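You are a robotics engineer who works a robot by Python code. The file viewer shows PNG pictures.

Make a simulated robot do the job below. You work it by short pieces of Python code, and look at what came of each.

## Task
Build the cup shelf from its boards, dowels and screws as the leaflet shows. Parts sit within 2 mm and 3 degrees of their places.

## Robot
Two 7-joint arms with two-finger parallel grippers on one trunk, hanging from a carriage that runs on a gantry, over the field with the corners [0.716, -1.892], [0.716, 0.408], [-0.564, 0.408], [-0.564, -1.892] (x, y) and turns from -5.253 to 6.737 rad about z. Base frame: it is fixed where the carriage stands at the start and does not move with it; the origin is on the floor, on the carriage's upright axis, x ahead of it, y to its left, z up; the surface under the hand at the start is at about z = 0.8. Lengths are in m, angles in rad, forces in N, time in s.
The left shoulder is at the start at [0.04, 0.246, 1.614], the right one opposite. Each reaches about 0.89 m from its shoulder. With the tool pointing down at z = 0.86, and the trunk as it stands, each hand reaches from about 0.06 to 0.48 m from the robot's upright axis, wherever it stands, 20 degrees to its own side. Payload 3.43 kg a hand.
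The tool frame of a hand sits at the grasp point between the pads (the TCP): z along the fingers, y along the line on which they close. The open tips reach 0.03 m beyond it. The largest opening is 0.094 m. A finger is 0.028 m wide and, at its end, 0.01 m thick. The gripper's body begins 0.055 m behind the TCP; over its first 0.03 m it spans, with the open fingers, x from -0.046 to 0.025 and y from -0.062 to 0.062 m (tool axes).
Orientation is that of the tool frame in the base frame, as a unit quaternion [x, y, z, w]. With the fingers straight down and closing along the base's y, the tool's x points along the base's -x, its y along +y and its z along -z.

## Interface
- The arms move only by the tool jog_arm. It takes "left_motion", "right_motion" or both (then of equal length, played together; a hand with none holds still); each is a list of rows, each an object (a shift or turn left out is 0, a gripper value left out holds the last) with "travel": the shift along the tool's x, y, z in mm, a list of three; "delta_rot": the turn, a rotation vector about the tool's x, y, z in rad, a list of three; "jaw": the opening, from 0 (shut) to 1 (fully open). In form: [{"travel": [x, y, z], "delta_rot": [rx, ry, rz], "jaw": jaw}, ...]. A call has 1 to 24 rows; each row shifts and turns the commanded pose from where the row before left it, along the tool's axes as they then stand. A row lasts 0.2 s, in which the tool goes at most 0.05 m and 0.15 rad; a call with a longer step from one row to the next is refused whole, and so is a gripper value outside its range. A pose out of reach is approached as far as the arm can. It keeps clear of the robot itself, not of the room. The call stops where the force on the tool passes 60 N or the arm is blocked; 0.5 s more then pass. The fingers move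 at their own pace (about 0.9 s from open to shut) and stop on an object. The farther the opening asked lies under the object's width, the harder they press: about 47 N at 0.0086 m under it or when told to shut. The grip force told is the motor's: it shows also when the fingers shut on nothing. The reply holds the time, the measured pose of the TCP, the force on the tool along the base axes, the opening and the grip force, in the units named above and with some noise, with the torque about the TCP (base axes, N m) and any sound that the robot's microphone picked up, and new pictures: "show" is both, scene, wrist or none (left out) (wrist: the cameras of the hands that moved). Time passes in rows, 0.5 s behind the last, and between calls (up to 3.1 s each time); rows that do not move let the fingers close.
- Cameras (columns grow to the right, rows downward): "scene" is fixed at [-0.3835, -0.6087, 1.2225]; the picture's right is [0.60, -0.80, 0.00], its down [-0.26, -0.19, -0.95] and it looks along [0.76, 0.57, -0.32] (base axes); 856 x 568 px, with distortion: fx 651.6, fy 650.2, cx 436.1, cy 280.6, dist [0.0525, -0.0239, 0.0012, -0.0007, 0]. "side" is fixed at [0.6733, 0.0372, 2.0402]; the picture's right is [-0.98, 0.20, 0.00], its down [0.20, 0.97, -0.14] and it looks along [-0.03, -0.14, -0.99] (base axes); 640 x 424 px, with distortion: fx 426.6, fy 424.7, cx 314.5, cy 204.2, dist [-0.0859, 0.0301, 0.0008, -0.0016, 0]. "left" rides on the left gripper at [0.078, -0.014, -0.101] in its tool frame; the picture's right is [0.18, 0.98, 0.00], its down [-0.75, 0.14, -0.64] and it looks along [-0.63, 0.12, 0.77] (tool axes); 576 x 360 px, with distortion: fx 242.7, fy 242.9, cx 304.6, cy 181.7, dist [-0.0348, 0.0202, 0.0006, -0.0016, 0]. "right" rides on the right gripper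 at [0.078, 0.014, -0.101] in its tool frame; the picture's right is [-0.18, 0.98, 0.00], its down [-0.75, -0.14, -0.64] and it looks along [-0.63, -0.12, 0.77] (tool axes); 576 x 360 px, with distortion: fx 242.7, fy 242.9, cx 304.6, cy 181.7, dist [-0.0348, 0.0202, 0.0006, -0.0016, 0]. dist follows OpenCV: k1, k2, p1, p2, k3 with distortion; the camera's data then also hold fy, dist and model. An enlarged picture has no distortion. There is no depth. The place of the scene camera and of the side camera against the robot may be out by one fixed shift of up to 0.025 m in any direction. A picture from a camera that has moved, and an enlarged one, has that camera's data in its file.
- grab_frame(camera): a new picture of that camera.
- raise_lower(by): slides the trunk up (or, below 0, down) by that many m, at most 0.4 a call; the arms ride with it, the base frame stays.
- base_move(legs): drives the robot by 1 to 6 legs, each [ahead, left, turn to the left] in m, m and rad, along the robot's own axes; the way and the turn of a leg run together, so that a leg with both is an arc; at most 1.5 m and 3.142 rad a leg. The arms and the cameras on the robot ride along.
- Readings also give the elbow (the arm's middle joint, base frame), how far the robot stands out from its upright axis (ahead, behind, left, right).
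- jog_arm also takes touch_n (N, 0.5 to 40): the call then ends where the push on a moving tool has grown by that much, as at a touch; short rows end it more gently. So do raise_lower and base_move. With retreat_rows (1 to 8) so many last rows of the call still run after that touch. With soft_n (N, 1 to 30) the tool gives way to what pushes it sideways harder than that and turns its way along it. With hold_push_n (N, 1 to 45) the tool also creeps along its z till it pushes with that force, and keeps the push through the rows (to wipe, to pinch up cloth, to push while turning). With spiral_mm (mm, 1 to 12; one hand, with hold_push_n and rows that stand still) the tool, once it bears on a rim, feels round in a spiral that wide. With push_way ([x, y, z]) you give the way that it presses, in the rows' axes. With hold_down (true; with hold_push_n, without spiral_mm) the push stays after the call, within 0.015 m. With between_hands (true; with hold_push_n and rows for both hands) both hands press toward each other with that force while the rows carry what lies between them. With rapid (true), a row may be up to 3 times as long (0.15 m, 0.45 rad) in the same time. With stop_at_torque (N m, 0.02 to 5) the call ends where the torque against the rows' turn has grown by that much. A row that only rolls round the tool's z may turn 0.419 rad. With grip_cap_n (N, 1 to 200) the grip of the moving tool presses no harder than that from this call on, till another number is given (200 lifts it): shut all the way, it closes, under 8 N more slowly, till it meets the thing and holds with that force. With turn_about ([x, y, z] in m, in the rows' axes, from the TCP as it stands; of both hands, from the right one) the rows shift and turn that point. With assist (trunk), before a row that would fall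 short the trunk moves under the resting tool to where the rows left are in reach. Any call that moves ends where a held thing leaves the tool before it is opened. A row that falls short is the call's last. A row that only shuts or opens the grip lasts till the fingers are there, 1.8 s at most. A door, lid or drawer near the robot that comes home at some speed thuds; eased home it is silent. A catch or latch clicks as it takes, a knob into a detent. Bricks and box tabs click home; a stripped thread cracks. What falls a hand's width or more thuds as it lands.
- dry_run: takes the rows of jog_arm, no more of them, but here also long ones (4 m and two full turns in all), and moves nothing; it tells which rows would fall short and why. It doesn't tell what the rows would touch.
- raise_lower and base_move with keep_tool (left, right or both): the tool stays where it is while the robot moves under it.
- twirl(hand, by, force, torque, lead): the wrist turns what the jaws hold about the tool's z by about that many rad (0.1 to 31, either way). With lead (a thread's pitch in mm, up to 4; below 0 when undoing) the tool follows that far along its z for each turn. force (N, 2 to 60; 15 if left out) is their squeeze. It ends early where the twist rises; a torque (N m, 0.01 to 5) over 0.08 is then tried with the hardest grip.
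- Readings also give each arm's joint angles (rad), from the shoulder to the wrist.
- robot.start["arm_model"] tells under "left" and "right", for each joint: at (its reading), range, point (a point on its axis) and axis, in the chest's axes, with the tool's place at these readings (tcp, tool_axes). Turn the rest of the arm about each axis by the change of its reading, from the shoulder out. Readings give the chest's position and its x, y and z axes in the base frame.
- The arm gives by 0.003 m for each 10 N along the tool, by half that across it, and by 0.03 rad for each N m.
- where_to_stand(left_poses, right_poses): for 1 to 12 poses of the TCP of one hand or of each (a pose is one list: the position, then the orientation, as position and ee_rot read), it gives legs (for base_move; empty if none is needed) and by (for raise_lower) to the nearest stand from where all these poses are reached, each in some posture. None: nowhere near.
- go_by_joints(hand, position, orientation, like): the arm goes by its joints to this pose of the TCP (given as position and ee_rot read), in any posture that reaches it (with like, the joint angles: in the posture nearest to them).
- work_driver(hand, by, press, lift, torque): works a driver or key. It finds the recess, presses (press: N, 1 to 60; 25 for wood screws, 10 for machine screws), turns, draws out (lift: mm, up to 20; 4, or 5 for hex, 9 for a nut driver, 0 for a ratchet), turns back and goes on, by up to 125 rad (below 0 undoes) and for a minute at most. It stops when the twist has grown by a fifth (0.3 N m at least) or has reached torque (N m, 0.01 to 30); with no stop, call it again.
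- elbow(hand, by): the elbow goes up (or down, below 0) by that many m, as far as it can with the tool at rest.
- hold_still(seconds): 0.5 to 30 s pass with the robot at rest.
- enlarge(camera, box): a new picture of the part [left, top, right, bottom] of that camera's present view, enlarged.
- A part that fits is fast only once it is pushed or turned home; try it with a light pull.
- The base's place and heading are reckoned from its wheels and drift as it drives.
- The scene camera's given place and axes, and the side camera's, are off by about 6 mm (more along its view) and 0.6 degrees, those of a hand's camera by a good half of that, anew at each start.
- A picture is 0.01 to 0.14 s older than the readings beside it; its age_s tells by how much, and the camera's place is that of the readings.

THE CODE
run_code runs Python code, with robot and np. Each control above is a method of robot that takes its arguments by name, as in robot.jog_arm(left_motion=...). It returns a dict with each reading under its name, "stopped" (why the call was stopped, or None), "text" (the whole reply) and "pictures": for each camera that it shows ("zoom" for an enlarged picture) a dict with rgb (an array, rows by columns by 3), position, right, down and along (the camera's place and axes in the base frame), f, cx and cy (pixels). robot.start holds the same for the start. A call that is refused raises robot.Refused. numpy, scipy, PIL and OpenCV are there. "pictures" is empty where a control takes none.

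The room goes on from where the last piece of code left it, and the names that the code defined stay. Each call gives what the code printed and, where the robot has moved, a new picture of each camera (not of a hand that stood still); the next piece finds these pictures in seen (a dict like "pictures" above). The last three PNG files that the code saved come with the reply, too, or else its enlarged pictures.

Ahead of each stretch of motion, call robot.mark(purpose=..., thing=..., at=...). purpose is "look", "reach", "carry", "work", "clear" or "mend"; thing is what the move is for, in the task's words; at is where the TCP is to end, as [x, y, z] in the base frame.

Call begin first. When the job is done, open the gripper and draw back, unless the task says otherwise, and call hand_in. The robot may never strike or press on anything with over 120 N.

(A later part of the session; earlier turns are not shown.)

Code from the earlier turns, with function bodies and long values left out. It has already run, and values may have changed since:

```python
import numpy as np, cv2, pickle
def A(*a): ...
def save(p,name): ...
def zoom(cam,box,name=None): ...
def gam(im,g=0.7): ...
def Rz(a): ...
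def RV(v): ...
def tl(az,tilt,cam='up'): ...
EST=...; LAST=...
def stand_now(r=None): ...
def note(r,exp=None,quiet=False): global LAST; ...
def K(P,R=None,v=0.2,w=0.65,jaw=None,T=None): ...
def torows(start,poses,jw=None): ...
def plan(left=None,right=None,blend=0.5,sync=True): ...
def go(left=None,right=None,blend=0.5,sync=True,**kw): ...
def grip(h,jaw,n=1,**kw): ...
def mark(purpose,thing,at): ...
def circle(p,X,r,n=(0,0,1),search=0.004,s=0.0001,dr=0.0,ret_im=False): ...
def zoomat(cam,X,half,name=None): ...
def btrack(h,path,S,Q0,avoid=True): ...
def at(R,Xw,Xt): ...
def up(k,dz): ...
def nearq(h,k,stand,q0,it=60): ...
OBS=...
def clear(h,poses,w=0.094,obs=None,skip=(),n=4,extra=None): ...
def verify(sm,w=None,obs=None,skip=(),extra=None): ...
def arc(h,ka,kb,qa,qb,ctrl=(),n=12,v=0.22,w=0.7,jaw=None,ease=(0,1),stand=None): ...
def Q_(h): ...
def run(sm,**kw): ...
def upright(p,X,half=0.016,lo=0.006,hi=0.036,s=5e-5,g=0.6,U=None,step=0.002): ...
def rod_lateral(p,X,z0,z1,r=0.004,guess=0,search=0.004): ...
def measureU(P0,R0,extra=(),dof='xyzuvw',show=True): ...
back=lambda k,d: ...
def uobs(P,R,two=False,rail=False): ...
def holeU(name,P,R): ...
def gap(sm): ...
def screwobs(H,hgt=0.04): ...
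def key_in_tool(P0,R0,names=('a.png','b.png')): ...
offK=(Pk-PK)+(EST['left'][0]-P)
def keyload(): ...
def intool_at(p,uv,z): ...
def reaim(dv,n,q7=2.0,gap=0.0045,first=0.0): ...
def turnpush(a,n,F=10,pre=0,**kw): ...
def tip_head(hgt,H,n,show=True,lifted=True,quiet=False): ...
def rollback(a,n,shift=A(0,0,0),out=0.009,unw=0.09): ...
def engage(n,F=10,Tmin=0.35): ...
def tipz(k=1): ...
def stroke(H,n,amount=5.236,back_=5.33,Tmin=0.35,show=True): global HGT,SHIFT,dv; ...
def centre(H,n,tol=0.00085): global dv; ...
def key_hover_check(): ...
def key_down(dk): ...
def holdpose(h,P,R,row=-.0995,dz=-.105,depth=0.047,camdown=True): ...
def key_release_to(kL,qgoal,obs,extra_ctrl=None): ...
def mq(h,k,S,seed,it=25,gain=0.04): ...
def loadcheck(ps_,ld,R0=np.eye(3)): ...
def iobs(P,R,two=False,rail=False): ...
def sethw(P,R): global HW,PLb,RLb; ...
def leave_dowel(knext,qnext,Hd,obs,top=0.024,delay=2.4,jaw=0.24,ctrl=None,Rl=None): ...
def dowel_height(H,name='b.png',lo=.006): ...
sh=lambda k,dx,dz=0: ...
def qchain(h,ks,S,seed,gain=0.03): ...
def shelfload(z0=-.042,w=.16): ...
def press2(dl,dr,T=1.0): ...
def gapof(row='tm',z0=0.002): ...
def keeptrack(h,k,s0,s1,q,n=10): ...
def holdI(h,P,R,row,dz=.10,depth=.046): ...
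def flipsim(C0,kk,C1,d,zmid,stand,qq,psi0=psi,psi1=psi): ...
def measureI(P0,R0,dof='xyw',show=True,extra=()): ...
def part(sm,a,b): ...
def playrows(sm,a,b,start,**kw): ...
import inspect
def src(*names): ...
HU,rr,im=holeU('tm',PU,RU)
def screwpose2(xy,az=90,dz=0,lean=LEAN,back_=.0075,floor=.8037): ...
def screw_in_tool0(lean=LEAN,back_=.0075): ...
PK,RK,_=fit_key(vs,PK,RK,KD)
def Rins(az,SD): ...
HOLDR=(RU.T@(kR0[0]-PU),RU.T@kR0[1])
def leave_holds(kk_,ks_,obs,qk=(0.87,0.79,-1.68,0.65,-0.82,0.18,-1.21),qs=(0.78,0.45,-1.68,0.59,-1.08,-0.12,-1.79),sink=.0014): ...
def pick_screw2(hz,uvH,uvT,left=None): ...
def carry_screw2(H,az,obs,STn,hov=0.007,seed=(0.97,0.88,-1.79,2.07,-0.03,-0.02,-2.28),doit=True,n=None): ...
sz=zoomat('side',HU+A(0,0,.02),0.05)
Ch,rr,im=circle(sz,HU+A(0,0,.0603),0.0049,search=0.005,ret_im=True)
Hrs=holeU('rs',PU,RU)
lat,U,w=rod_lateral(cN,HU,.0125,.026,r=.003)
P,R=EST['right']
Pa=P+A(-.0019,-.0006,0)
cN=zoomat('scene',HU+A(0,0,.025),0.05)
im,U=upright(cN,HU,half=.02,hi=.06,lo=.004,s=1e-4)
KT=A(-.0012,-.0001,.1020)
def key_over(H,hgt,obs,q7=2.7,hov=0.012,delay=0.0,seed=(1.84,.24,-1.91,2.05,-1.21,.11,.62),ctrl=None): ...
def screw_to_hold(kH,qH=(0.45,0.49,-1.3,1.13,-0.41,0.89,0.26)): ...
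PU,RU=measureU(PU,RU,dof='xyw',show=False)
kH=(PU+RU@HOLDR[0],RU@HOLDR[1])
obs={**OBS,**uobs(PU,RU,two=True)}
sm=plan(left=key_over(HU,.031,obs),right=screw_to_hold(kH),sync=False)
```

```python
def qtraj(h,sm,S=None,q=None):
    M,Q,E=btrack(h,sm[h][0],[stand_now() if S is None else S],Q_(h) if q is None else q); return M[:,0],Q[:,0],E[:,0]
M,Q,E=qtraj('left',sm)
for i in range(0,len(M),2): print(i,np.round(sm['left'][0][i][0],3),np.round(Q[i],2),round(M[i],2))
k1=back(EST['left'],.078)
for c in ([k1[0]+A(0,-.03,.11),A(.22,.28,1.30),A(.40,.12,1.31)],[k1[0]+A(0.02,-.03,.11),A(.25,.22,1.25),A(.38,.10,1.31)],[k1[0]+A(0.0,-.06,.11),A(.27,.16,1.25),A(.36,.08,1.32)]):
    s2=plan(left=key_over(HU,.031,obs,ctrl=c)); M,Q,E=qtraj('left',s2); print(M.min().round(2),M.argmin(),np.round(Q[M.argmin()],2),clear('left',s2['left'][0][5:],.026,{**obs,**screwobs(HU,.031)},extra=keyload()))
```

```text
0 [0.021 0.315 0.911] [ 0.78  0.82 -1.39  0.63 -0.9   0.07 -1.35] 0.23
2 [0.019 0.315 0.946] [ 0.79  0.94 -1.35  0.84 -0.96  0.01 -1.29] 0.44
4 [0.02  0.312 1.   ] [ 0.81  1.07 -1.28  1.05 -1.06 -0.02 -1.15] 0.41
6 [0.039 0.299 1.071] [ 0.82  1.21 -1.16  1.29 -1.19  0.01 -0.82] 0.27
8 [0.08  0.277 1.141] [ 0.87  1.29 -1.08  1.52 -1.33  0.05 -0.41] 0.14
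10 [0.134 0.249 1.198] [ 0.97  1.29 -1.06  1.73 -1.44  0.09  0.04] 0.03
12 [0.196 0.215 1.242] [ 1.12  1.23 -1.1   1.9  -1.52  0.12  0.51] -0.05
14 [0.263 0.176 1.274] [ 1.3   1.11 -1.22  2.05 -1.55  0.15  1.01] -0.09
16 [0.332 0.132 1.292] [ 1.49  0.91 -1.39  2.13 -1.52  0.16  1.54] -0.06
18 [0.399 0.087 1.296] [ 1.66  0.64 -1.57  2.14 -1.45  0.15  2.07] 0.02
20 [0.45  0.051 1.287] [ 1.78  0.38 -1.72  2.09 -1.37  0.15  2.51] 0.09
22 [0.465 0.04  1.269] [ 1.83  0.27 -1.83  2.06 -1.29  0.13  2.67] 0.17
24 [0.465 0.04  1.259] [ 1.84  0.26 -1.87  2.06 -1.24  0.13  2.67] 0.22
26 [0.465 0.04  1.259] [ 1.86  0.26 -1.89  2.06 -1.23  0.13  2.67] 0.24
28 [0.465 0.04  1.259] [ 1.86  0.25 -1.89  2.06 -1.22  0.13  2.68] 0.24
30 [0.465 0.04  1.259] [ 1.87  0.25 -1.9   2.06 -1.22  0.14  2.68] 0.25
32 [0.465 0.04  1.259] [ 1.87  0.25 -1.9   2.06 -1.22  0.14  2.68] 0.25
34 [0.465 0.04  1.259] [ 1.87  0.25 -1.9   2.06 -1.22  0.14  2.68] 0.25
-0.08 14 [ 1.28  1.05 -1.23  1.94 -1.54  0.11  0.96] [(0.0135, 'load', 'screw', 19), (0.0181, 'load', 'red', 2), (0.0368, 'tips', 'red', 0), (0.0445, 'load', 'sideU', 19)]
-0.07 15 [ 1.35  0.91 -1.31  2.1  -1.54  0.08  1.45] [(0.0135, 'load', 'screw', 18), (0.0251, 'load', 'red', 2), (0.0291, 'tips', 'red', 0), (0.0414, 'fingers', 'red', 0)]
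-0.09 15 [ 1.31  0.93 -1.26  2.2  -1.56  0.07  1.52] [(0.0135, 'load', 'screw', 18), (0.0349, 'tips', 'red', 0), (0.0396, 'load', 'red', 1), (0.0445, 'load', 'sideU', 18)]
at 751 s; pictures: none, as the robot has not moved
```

```python
def leanmid(ks,az,deg,p=1.0):
    ax=A(np.sin(np.radians(az)),-np.cos(np.radians(az)),0); n_=len(ks)
    for i,k in enumerate(ks): k['R']=RV(ax*np.radians(deg)*np.sin(np.pi*(i+1)/n_)**p)@k['R']
    return ks
def key_over(H,hgt,obs,q7=2.7,hov=0.012,delay=0.0,seed=(1.84,.24,-1.91,2.05,-1.21,.11,.62),ctrl=None,lean=(80,18)):
    k=at(tl(90,0,'up'),H+A(0,0,hgt+hov),KT); qi,e,m=nearq('left',k,stand_now(),seed)
    kh=at(k[1]@Rz(-(q7-qi[6])),H+A(0,0,hgt+hov),KT); qi=qi.copy(); qi[6]=q7; qi,e,m=nearq('left',kh,stand_now(),qi)
    k0=EST['left']; k1=back(k0,.078); k2=up(kh,.025)
    return ([K(None,None,T=delay)] if delay else [])+[K(k1,v=0.12)]+leanmid(arc('left',k1,k2,A(1.2,1.0,-2.0,1.1,-.73,.16,-.98),qi,ctrl=ctrl or [k1[0]+A(0,-.03,.16),A(.20,.19,1.30),k2[0]+A(-.07,.03,.03)],w=0.74,n=16),*lean)+[K(kh,v=0.06)]
for ln in ((80,15),(80,22),(50,18),(110,18)):
    s2=plan(left=key_over(HU,.031,obs,lean=ln)); M,Q,E=qtraj('left',s2); print(ln,len(M),M[3:].min().round(2),M[3:].argmin()+3,np.round(Q[M[3:].argmin()+3],2),clear('left',s2['left'][0][5:],.026,{**obs,**screwobs(HU,.031)},extra=keyload()))
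```

```text
(80, 15) 25 -0.14 16 [ 1.34  0.9  -1.22  2.34 -1.61 -0.09  1.68] [(0.0135, 'load', 'screw', 19), (0.0215, 'load', 'red', 2), (0.0387, 'tips', 'red', 0), (0.0445, 'load', 'sideU', 19)]
(80, 22) 25 -0.17 16 [ 1.33  0.88 -1.22  2.39 -1.64 -0.19  1.76] [(0.0135, 'load', 'screw', 19), (0.0178, 'load', 'red', 2), (0.0385, 'tips', 'red', 0), (0.0445, 'load', 'sideU', 19)]
(50, 18) 25 -0.12 17 [ 1.35  0.8  -1.23  2.33 -1.58 -0.09  1.93] [(0.0135, 'load', 'screw', 19), (0.0187, 'load', 'red', 2), (0.0382, 'tips', 'red', 0), (0.0445, 'load', 'sideU', 19)]
(110, 18) 24 -0.2 14 [ 1.31  1.   -1.22  2.31 -1.67 -0.14  1.4 ] [(0.0135, 'load', 'screw', 18), (0.0282, 'load', 'red', 2), (0.0393, 'tips', 'red', 0), (0.0445, 'load', 'sideU', 18)]
at 751 s; pictures: none, as the robot has not moved
```

```python
for ln in ((0,18),(-30,18),(-60,18),(-90,18),(-45,25)):
    s2=plan(left=key_over(HU,.031,obs,lean=ln)); M,Q,E=qtraj('left',s2); print(ln,len(M),M[3:].min().round(2),M[3:].argmin()+3,np.round(Q[M[3:].argmin()+3],2),clear('left',s2['left'][0][5:],.026,{**obs,**screwobs(HU,.031)},extra=keyload()))
```

```text
(0, 18) 26 -0.07 18 [ 1.3   0.8  -1.17  2.26 -1.53  0.01  1.91] [(0.0135, 'load', 'screw', 20), (0.0239, 'load', 'red', 2), (0.0389, 'tips', 'red', 0), (0.0445, 'load', 'sideU', 20)]
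(-30, 18) 26 -0.02 19 [ 1.47  0.66 -1.38  2.18 -1.49  0.09  2.13] [(0.0135, 'load', 'screw', 20), (0.0318, 'load', 'red', 2), (0.0393, 'tips', 'red', 0), (0.0445, 'load', 'sideU', 20)]
(-60, 18) 26 -0.02 11 [ 1.05  1.26 -1.18  1.62 -1.49  0.39  0.05] [(0.0135, 'load', 'screw', 20), (0.0394, 'load', 'red', 2), (0.0399, 'tips', 'red', 0), (0.0445, 'load', 'sideU', 20)]
(-90, 18) 26 -0.13 11 [ 1.18  1.18 -1.31  1.58 -1.6   0.33  0.1 ] [(0.0135, 'load', 'screw', 20), (0.0407, 'tips', 'red', 0), (0.0445, 'load', 'sideU', 20), (0.0453, 'load', 'red', 2)]
(-45, 25) 27 0.02 10 [ 0.94  1.25 -1.15  1.39 -1.45  0.45 -0.36] [(0.0135, 'load', 'screw', 21), (0.0359, 'load', 'red', 2), (0.0403, 'tips', 'red', 0), (0.0445, 'load', 'sideU', 21)]
at 751 s; pictures: none, as the robot has not moved
```

```python
for ln in ((0,0),(-35,15)):
    s2=plan(left=key_over(HU,.031,obs,lean=ln)); ps=s2['left'][0]; idx=np.unique(np.round(np.linspace(0,len(ps)-1,min(24,len(ps)))).astype(int))
    rows=torows(EST['left'],[ps[i] for i in idx]); print(len(ps),robot.dry_run(left_motion=rows)['text'][:900])
```

```text
24 every row is in reach
26 every row is in reach
at 751 s; pictures: scene, side
```

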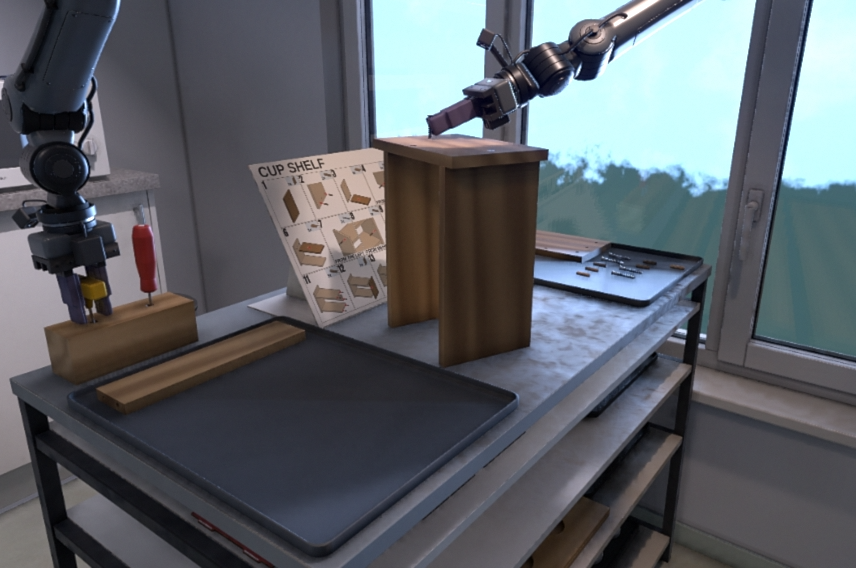

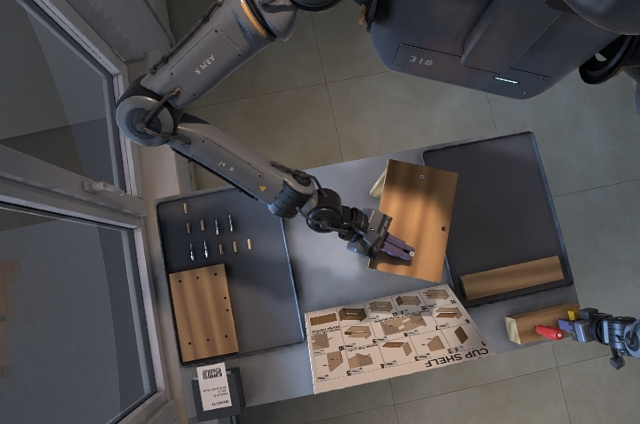

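```python
sm=plan(left=key_over(HU,.031,obs,lean=(-35,12),delay=1.0),right=screw_to_hold(kH),sync=False)
print(clear('left',sm['left'][0][10:],.026,{**obs,**screwobs(HU,.031)},extra=keyload()),gap(sm),len(sm['left'][0]))
mark('carry','hex key',sm['left'][0][-1][0]); r=run(sm)
hz=zoom('left',[255,62,351,122]); save(gam(hz['rgb']),'a.png')
cN=zoomat('scene',HU+A(0,0,.03),0.05); im,U=upright(cN,HU,half=.02,hi=.07,lo=.004,s=1e-4); save(im,'b.png')
```

```text
[(0.0135, 'load', 'screw', 19), (0.0352, 'load', 'red', 2), (0.039, 'tips', 'red', 0), (0.0445, 'load', 'sideU', 19)] (0.191, 34) 35
L [0.4663 0.0406 1.2619] F [1.5, -0.8, -1.1] T [0.05, -0.01, -0.03] w 0.0255 46.6 q [ 1.86  0.26 -1.88  2.06 -1.23  0.14  2.67]  off [1.1 1.1 2.9] mm [-6.  1. -5.] mrad
R [0.498  0.0265 0.9994] F [-0.4, -0.2, 0.9] T [-0.02, -0.01, -0.01] w 0.0394 0.0 q [ 0.49  0.51 -1.41  1.15 -0.26  0.9   0.36]  off [ 0.   0.6 -0.7] mm [ 4. -2.  1.] mrad
t 759.3 stand [ 0.347 -0.3    1.154  1.53 ] stopped: None ["left joints allow a turn about the tool's z of: [5.934, -0.349]", "right joints allow a turn about the tool's z of: [3.491, -4.538]", 'stops so far: 2']
at 759 s; pictures: scene, right, left, side, a.png, b.png
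```

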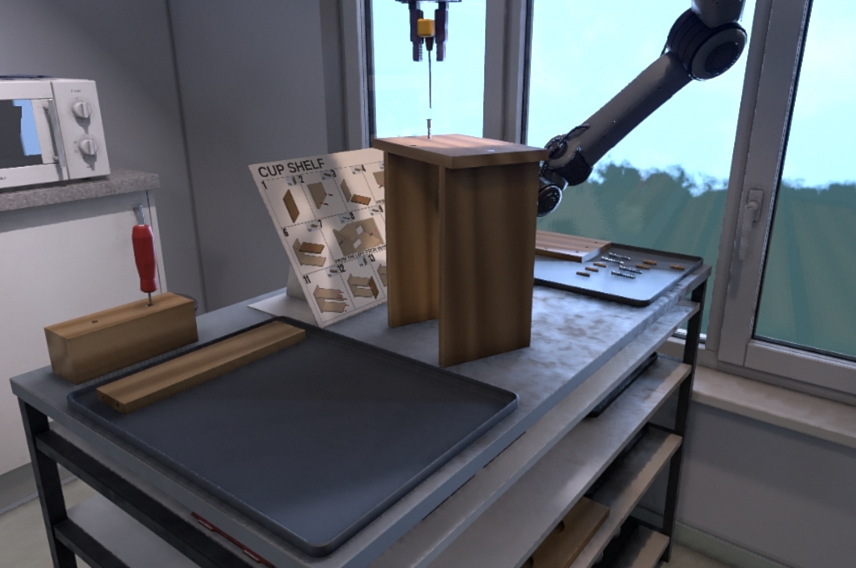

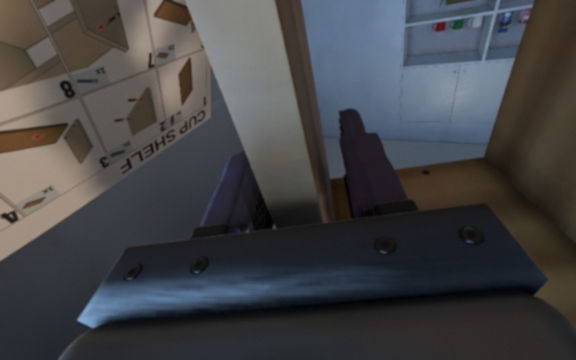

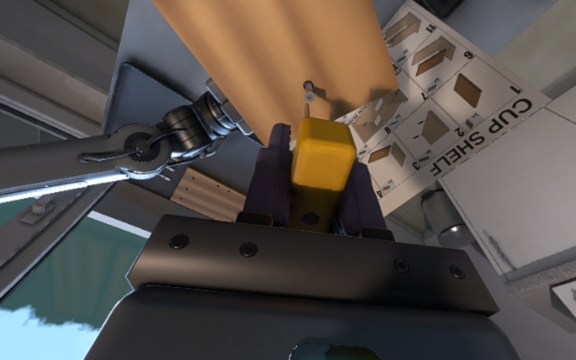

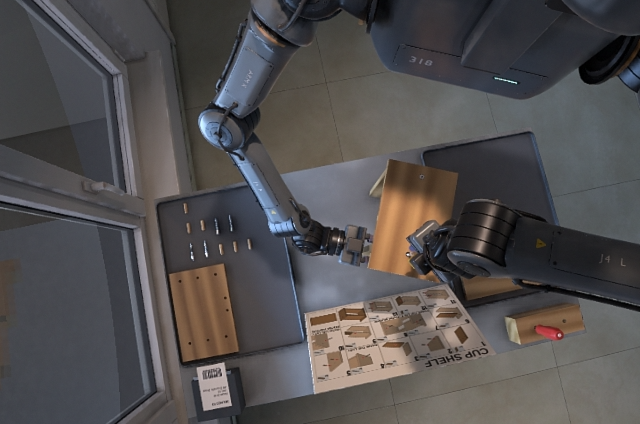

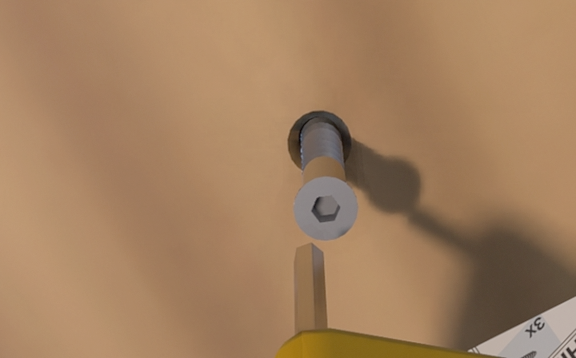

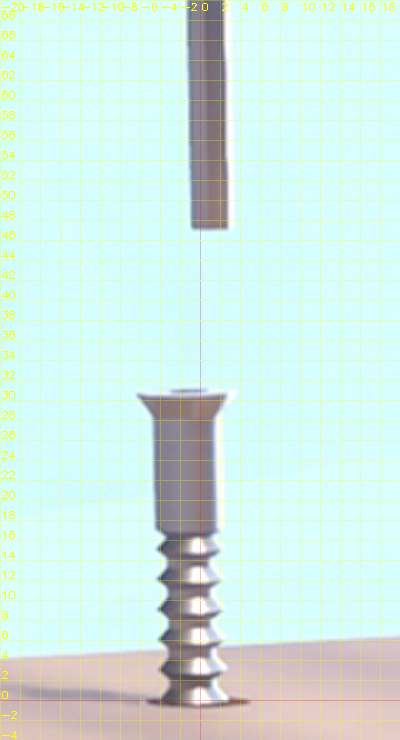

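```python
mark('reach','upper shelf',EST['right'][0]); r=grip('right',0.0)
KT=intool_at(hz,(310,256),.102); DZK=.0013; print(KT)
nrm=A(0,0,1.); HGT=.0307; SHIFT=np.zeros(3)
dv=tip_head(HGT,HU,nrm)
```

```text
L [0.4663 0.0406 1.2619] F [-0.1, 0.1, 0.0] T [-0.03, -0.04, 0.0] w 0.0255 46.9 q [ 1.86  0.26 -1.88  2.06 -1.23  0.14  2.67]  off [0. 0. 0.] mm [0. 0. 0.] mrad
R [0.498  0.0267 0.9992] F [0.4, -0.9, 0.0] T [0.06, -0.01, -0.01] w 0.0204 46.9 q [ 0.49  0.51 -1.41  1.15 -0.26  0.9   0.36]  off [ 0.1  0.4 -0.4] mm [ 3. -1. -1.] mrad
t 760.2 stand [ 0.347 -0.3    1.154  1.53 ] stopped: None ["right joints allow a turn about the tool's z of: [3.491, -4.538]", 'stops so far: 2']
[-0.0015 -0.0007  0.102 ]
   gap 16.6 head-tip [ -2.1   1.6 -16.6] key from hole 0.7 lean [-0.1 -0.1]
at 760 s; pictures: scene, right, side, a.png
```

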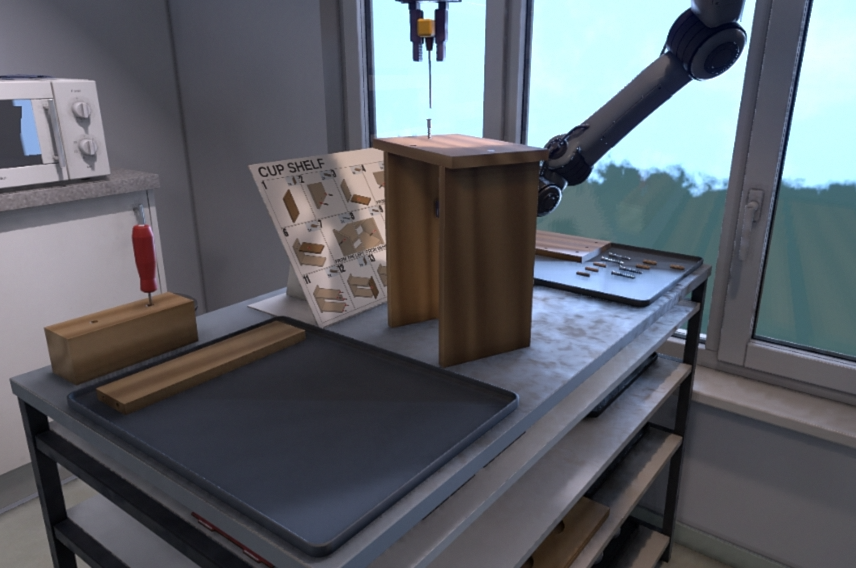

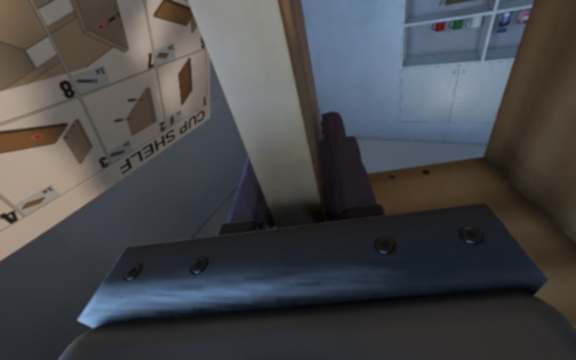

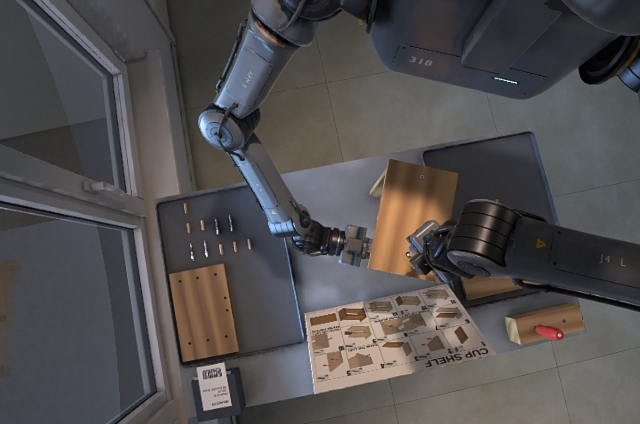

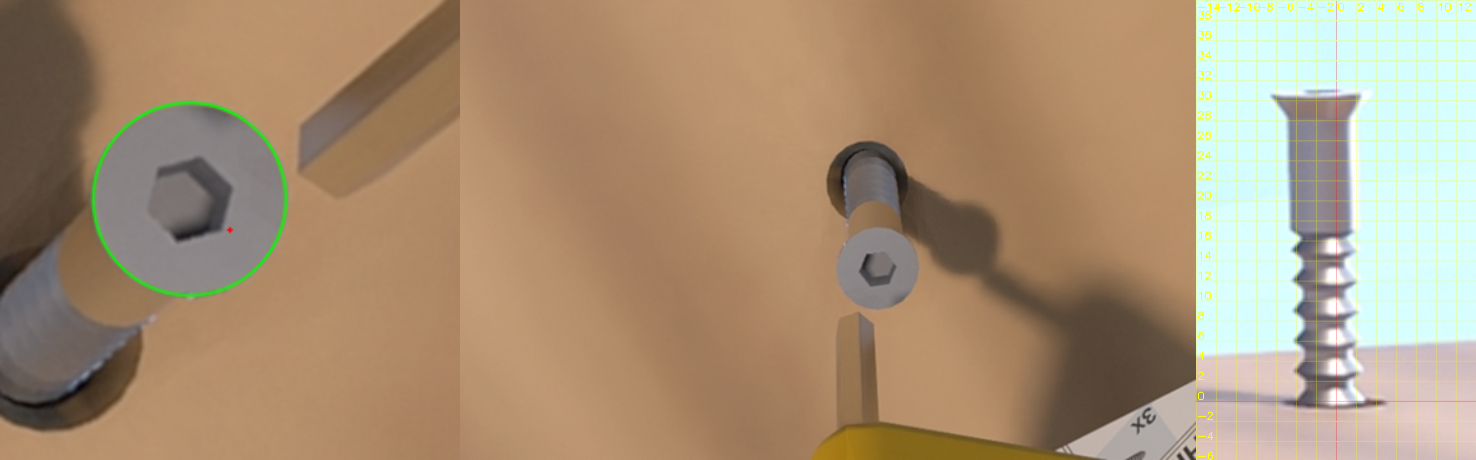

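```python
mark('work','screw',EST['left'][0]+dv)
r=reaim(dv,nrm,q7=2.72,gap=0.003)
dv=tip_head(HGT,HU,nrm,show=False); centre(HU,nrm)
used,ok=engage(nrm); print(used,ok)
dv=tip_head(HGT,HU,nrm,lifted=False)
```

```text
gap 2.4 head-tip [ 0.1  -0.3  -2.44] key from hole -2.1 lean [ 0.4 -0.1]
   turned 0.36 depth 1.8 torque 0.02 [-0.3, 0.3, 6.5] 
   turned 1.16 depth 2.8 torque 0.15 [0.6, -0.4, 10.0] 
1.1600000000000001 True
   gap -4.4 head-tip [-0.6   0.2   4.35] key from hole -1.7 lean [ 0.2 -0.1]
at 764 s; pictures: scene, left, side, a.png
```

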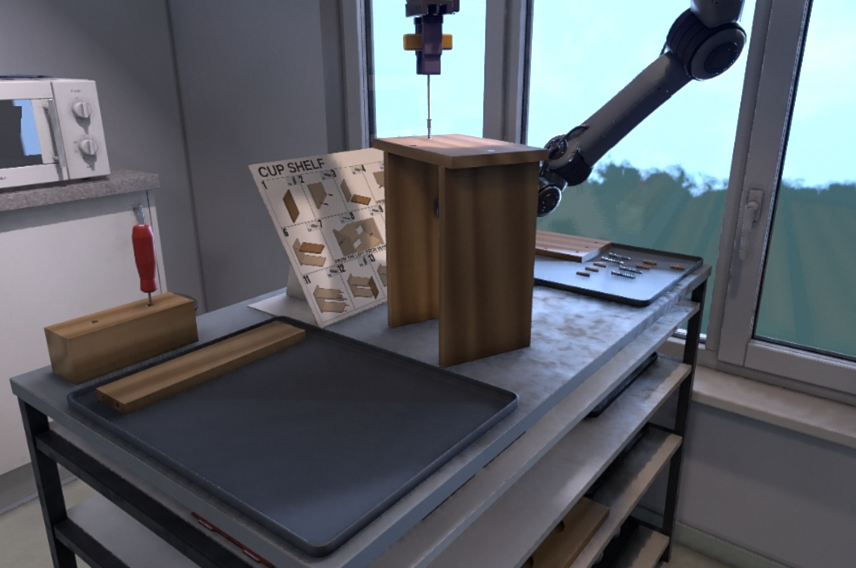

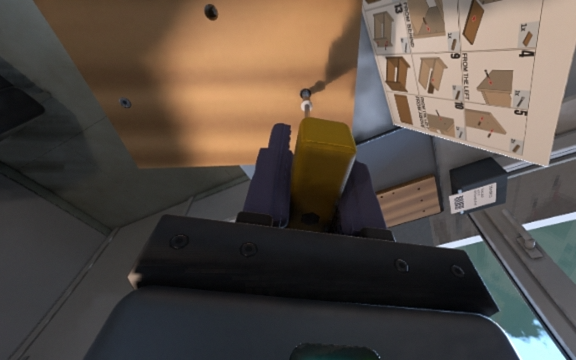

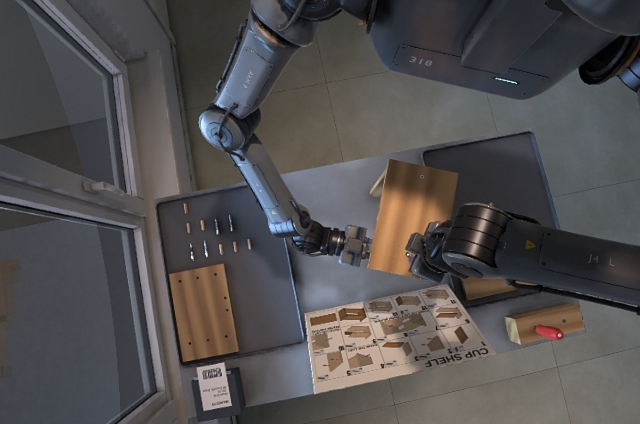

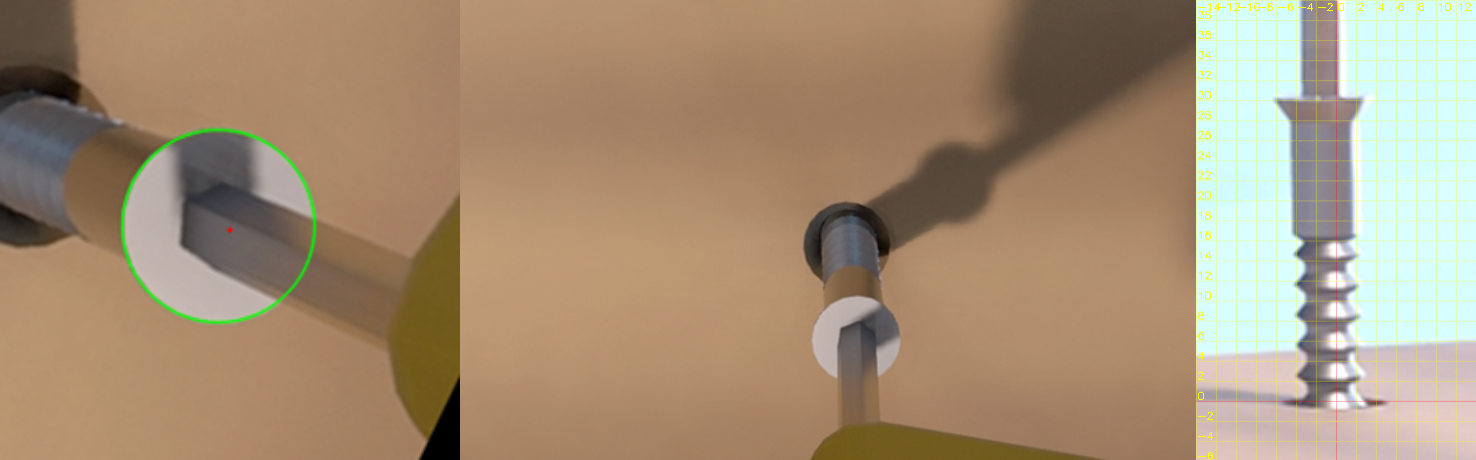

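```python
r=turnpush(4.05,10,stop_at_torque=0.7); HGT=.0302-4.05*.003/(2*np.pi)
dv=tip_head(HGT,HU,nrm,lifted=False,show=False)
for i in range(2):
    if not stroke(HU,nrm,show=(i==1)): break
```

```text
L [0.4648 0.041  1.2393] F [-0.9, -2.5, 11.2] T [-0.14, 0.12, 0.25] w 0.0254 47.3 q [ 2.13  0.08 -2.25  2.09 -0.78  0.22 -2.36] 
R [0.4982 0.027  0.9991] F [0.7, -0.1, -0.5] T [0.43, 0.58, -0.1] w 0.0204 46.9 q [ 0.49  0.51 -1.41  1.14 -0.26  0.91  0.36] 
t 767.1 stand [ 0.347 -0.3    1.154  1.53 ] stopped: None ["left joints allow a turn about the tool's z of: [0.698, -5.411]", 'stops so far: 2']
   gap -3.6 head-tip [ 0.   -0.3   3.65] key from hole -0.6 lean [-0.3 -0.1]
   gap 3.3 head-tip [ 1.1  -0.9  -3.33] key from hole -1.8 lean [ 0.5 -0.1]
   gap 2.9 head-tip [ 0.5  -0.2  -2.88] key from hole -0.8 lean [ 0.4 -0.2]
   turned 0.36 depth 4.9 torque 0.23 [0.4, -1.7, 6.8] 
stroke: head 25.8 F [-0.8, -1.5, 7.7] T [-0.19, 0.01, 0.33] q [ 2.14  0.07 -2.25  2.09 -0.77  0.22 -2.35] t 777.0 
   gap 3.0 head-tip [-0.1   0.4  -3.02] key from hole -0.9 lean [0.6 0.1]
   turned 0.36 depth 4.7 torque 0.31 [-0.4, -0.9, 10.4] 
stroke: head 23.3 F [-1.2, -0.6, 9.8] T [-0.08, 0.13, 0.39] q [ 2.13  0.07 -2.25  2.08 -0.78  0.22 -2.35] t 785.2 
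   gap -3.5 head-tip [-0.5 -0.2  3.5] key from hole -0.1 lean [0.1 0.2]
at 785 s; pictures: scene, right, left, side, a.png
```

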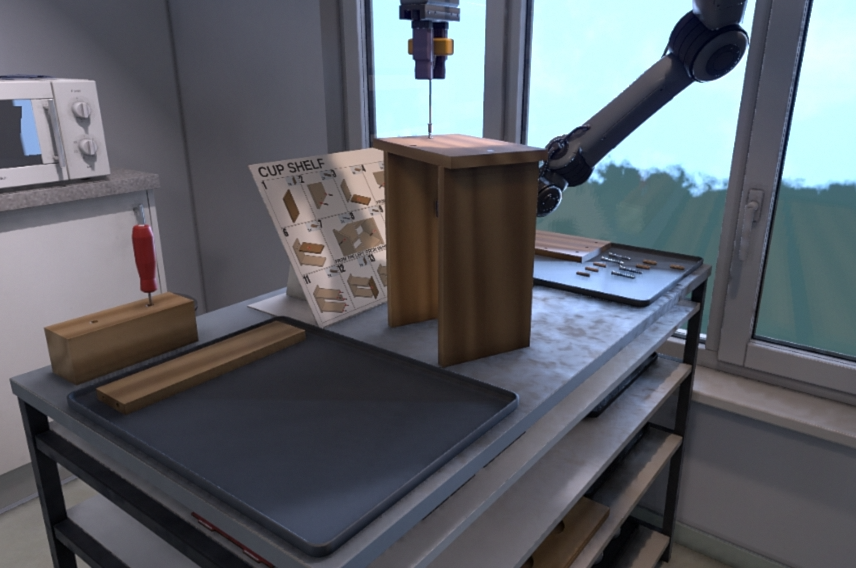

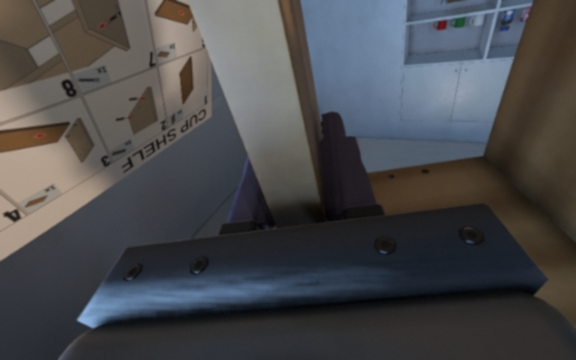

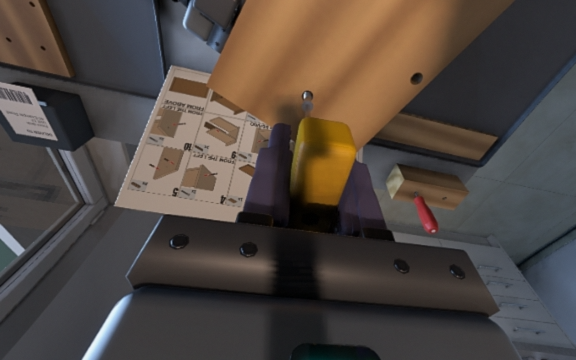

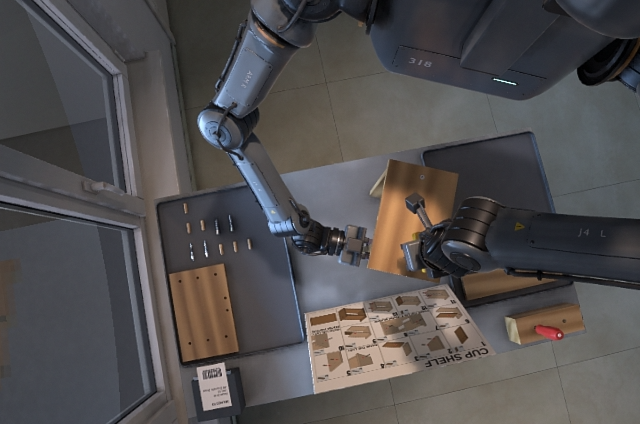

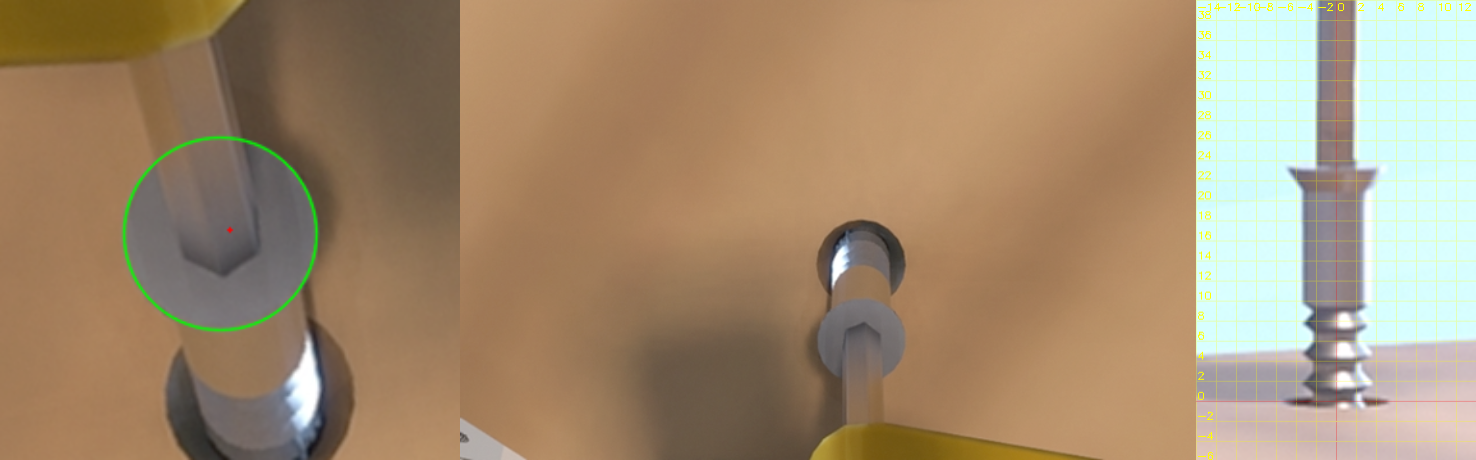

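```python
for i in range(4):
    if not stroke(HU,nrm,show=(i==3)): break
```

```text
gap 2.7 head-tip [ 0.    0.3  -2.67] key from hole -0.9 lean [0.4 0. ]
   turned 0.36 depth 2.8 torque 0.39 [-0.6, -1.5, 7.9] 
stroke: head 20.8 F [0.2, -1.7, 4.7] T [-0.07, -0.05, 0.46] q [ 2.13  0.06 -2.26  2.09 -0.77  0.2  -2.34] t 793.9 
   gap 3.8 head-tip [-1.3   0.8  -3.79] key from hole 0.5 lean [0.2 0.1]
   gap 3.5 head-tip [ 0.5   0.1  -3.49] key from hole -0.8 lean [0.2 0. ]
   turned 0.36 depth 3.5 torque 0.43 [-0.6, -1.7, 7.8] 
stroke: head 18.3 F [0.6, -0.3, 3.1] T [-0.16, -0.1, 0.54] q [ 2.12  0.06 -2.27  2.08 -0.76  0.2  -2.34] t 803.7 
   gap 3.1 head-tip [-4.3  -4.9  -3.12] key from hole -1.3 lean [ 0.3 -0.1]
Traceback (most recent call last):
  File "code227", line 2, in <module>
    if not stroke(HU,nrm,show=(i==3)): break
           ~~~~~~^^^^^^^^^^^^^^^^^^^^
  File "code155", line 8, in stroke
    dv=tip_head(HGT,H,n,show=False); assert np.linalg.norm(dv[:2])<0.0048
                                            ^^^^^^^^^^^^^^^^^^^^^^^^^^^^^
AssertionError
at 807 s; pictures: scene, right, left, side, 978_zoom.png, 982_zoom.png, 984_zoom.png
```

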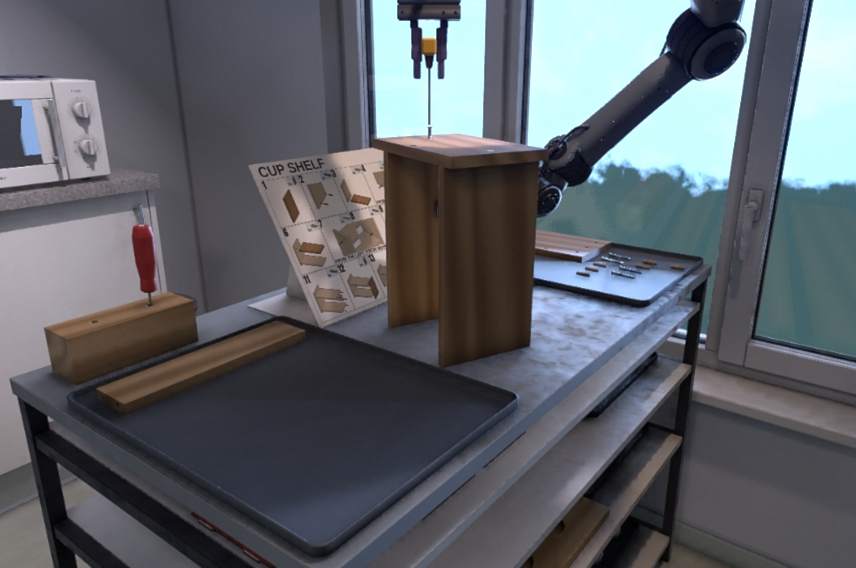

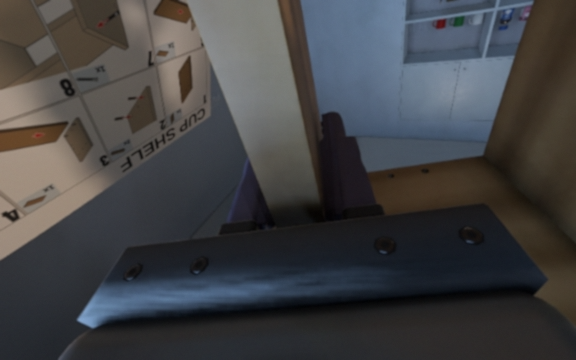

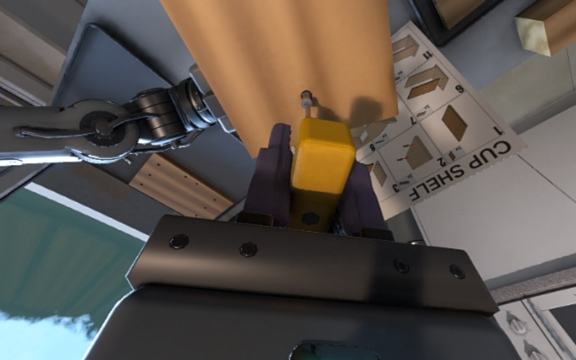

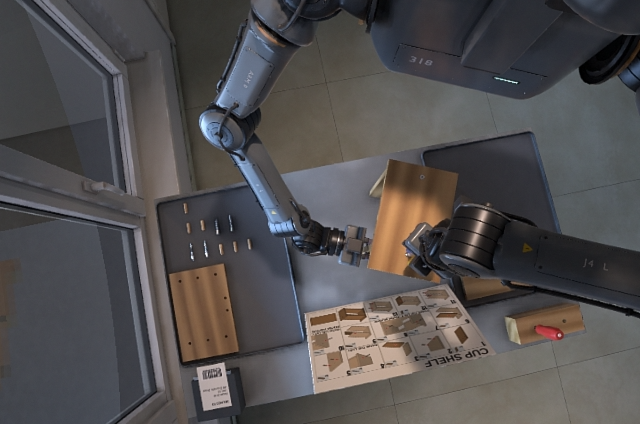

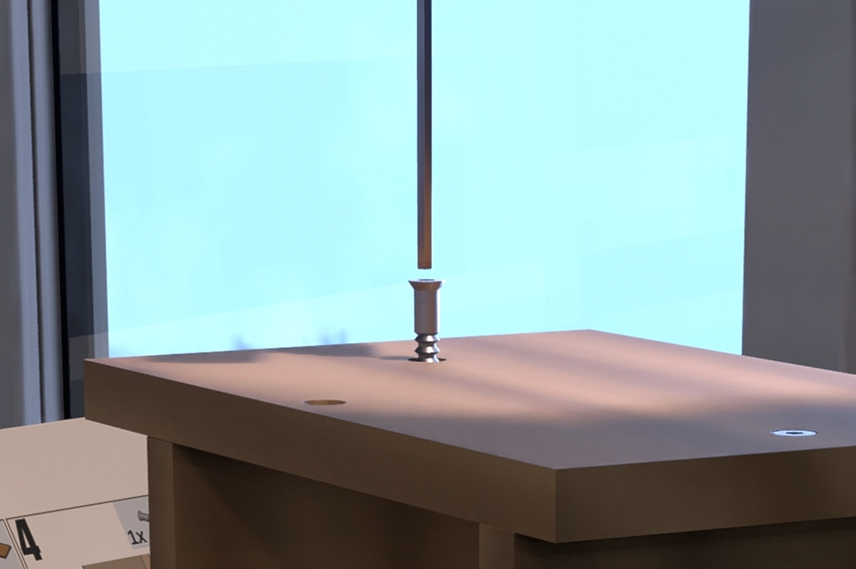

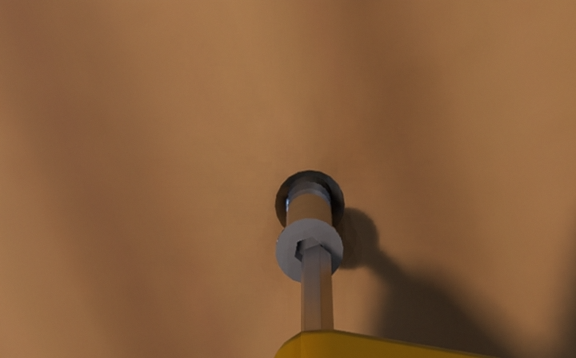

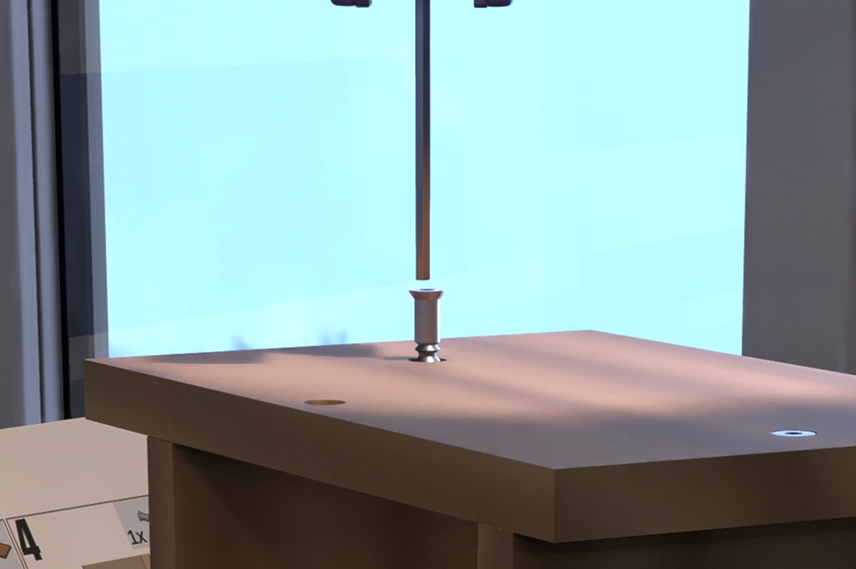

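```python
s_=inspect.getsource(tip_head).replace('search=0.005,ret_im','search=search,ret_im').replace('quiet=False)','quiet=False,search=0.0028)'); exec(s_); SRC={'tip_head':s_}
def stroke(H,n,amount=5.236,back_=5.33,Tmin=0.35,show=True,resume=False,F=12):
    global HGT,dv,SHIFT
    mark('work','screw',EST['left'][0]-n*.0025)
    if not resume: r=rollback(back_,n,SHIFT); assert not r['stopped']
    dv=tip_head(HGT,H,n,show=False); assert np.abs(dv[:2]).max()<0.0027
    tot=centre(H,n); SHIFT=SHIFT+0.5*tot
    used,ok=engage(n,Tmin=Tmin)
    if not ok: print('NOT IN'); dv=tip_head(HGT,H,n,lifted=False); return False
    lost=0 if used<.5 else .5
    a=min(5.33-used,amount+.094-used+lost)
    if a>0.01:
        r=robot.jog_arm(left_motion=[{'delta_rot':[0,0,a/int(np.ceil(a/.41))]}]*int(np.ceil(a/.41)),hold_push_n=F,turn_about=[float(x) for x in KT],stop_at_torque=0.7); note(r,quiet=True)
    HGT-=(used+max(a,0)-.094-lost)*.003/(2*np.pi); r=LAST
    print('stroke: head %.1f'%(HGT*1e3),'F',r['left_wrist_force'],'T',r['left_wrist_torque'],'q',np.round(Q_('left'),2),'t',r['time'],r['stopped'] or '')
    if show: tip_head(HGT,H,n,lifted=False)
    return not r['stopped']
for i in range(4):
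    if not stroke(HU,nrm,show=(i==3),resume=(i==0)): break
```

```text
gap 3.2 head-tip [ 0.2   0.   -3.18] key from hole -1.4 lean [ 0.3 -0.1]
   turned 0.36 depth 2.8 torque 0.52 [-0.4, -2.6, 8.6] 
stroke: head 15.8 F [0.3, -1.5, 7.0] T [-0.15, -0.01, 0.63] q [ 2.12  0.05 -2.27  2.08 -0.75  0.19 -2.33] t 812.6 
   gap 3.3 head-tip [ 0.2   0.4  -3.28] key from hole -1.2 lean [ 0.4 -0.3]
   turned 0.36 depth 2.2 torque 0.63 [0.9, -3.1, 5.5] 
stroke: head 13.3 F [-0.7, -1.1, 11.3] T [-0.11, 0.06, 0.75] q [ 2.11  0.05 -2.27  2.07 -0.75  0.19 -2.33] t 821.1 
   gap 2.9 head-tip [-0.1   1.1  -2.89] key from hole -0.6 lean [ 0.2 -0.2]
   gap 2.5 head-tip [-0.1  -0.9  -2.46] key from hole -2.1 lean [ 0.2 -0.2]
   gap 3.2 head-tip [ 0.1   0.3  -3.24] key from hole -1.1 lean [ 0.2 -0.2]
   turned 0.36 depth 2.7 torque 0.69 [1.1, -2.0, 9.0] 
stroke: head 10.8 F [0.1, -1.8, 10.7] T [-0.14, -0.03, 0.8] q [ 2.1   0.06 -2.27  2.07 -0.76  0.19 -2.34] t 831.1 
   gap 2.0 head-tip [ 1.2  -0.3  -1.99] key from hole -1.9 lean [ 0.4 -0.1]
   gap 2.3 head-tip [-0.8  -0.4  -2.29] key from hole -1.4 lean [ 0.3 -0. ]
   gap 2.0 head-tip [ 0.1   0.   -1.98] key from hole -1.5 lean [0.3 0. ]
   turned 0.36 depth 2.3 torque 0.77 [-0.4, -1.1, 8.3] 
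stroke: head 8.3 F [1.3, 0.5, 5.9] T [-0.01, -0.14, 0.85] q [ 2.1   0.05 -2.27  2.08 -0.76  0.17 -2.33] t 841.7 
   gap -3.7 head-tip [-0.9  -0.3   3.66] key from hole -0.1 lean [ 0.6 -0.3]
at 842 s; pictures: scene, right, left, side, a.png
```

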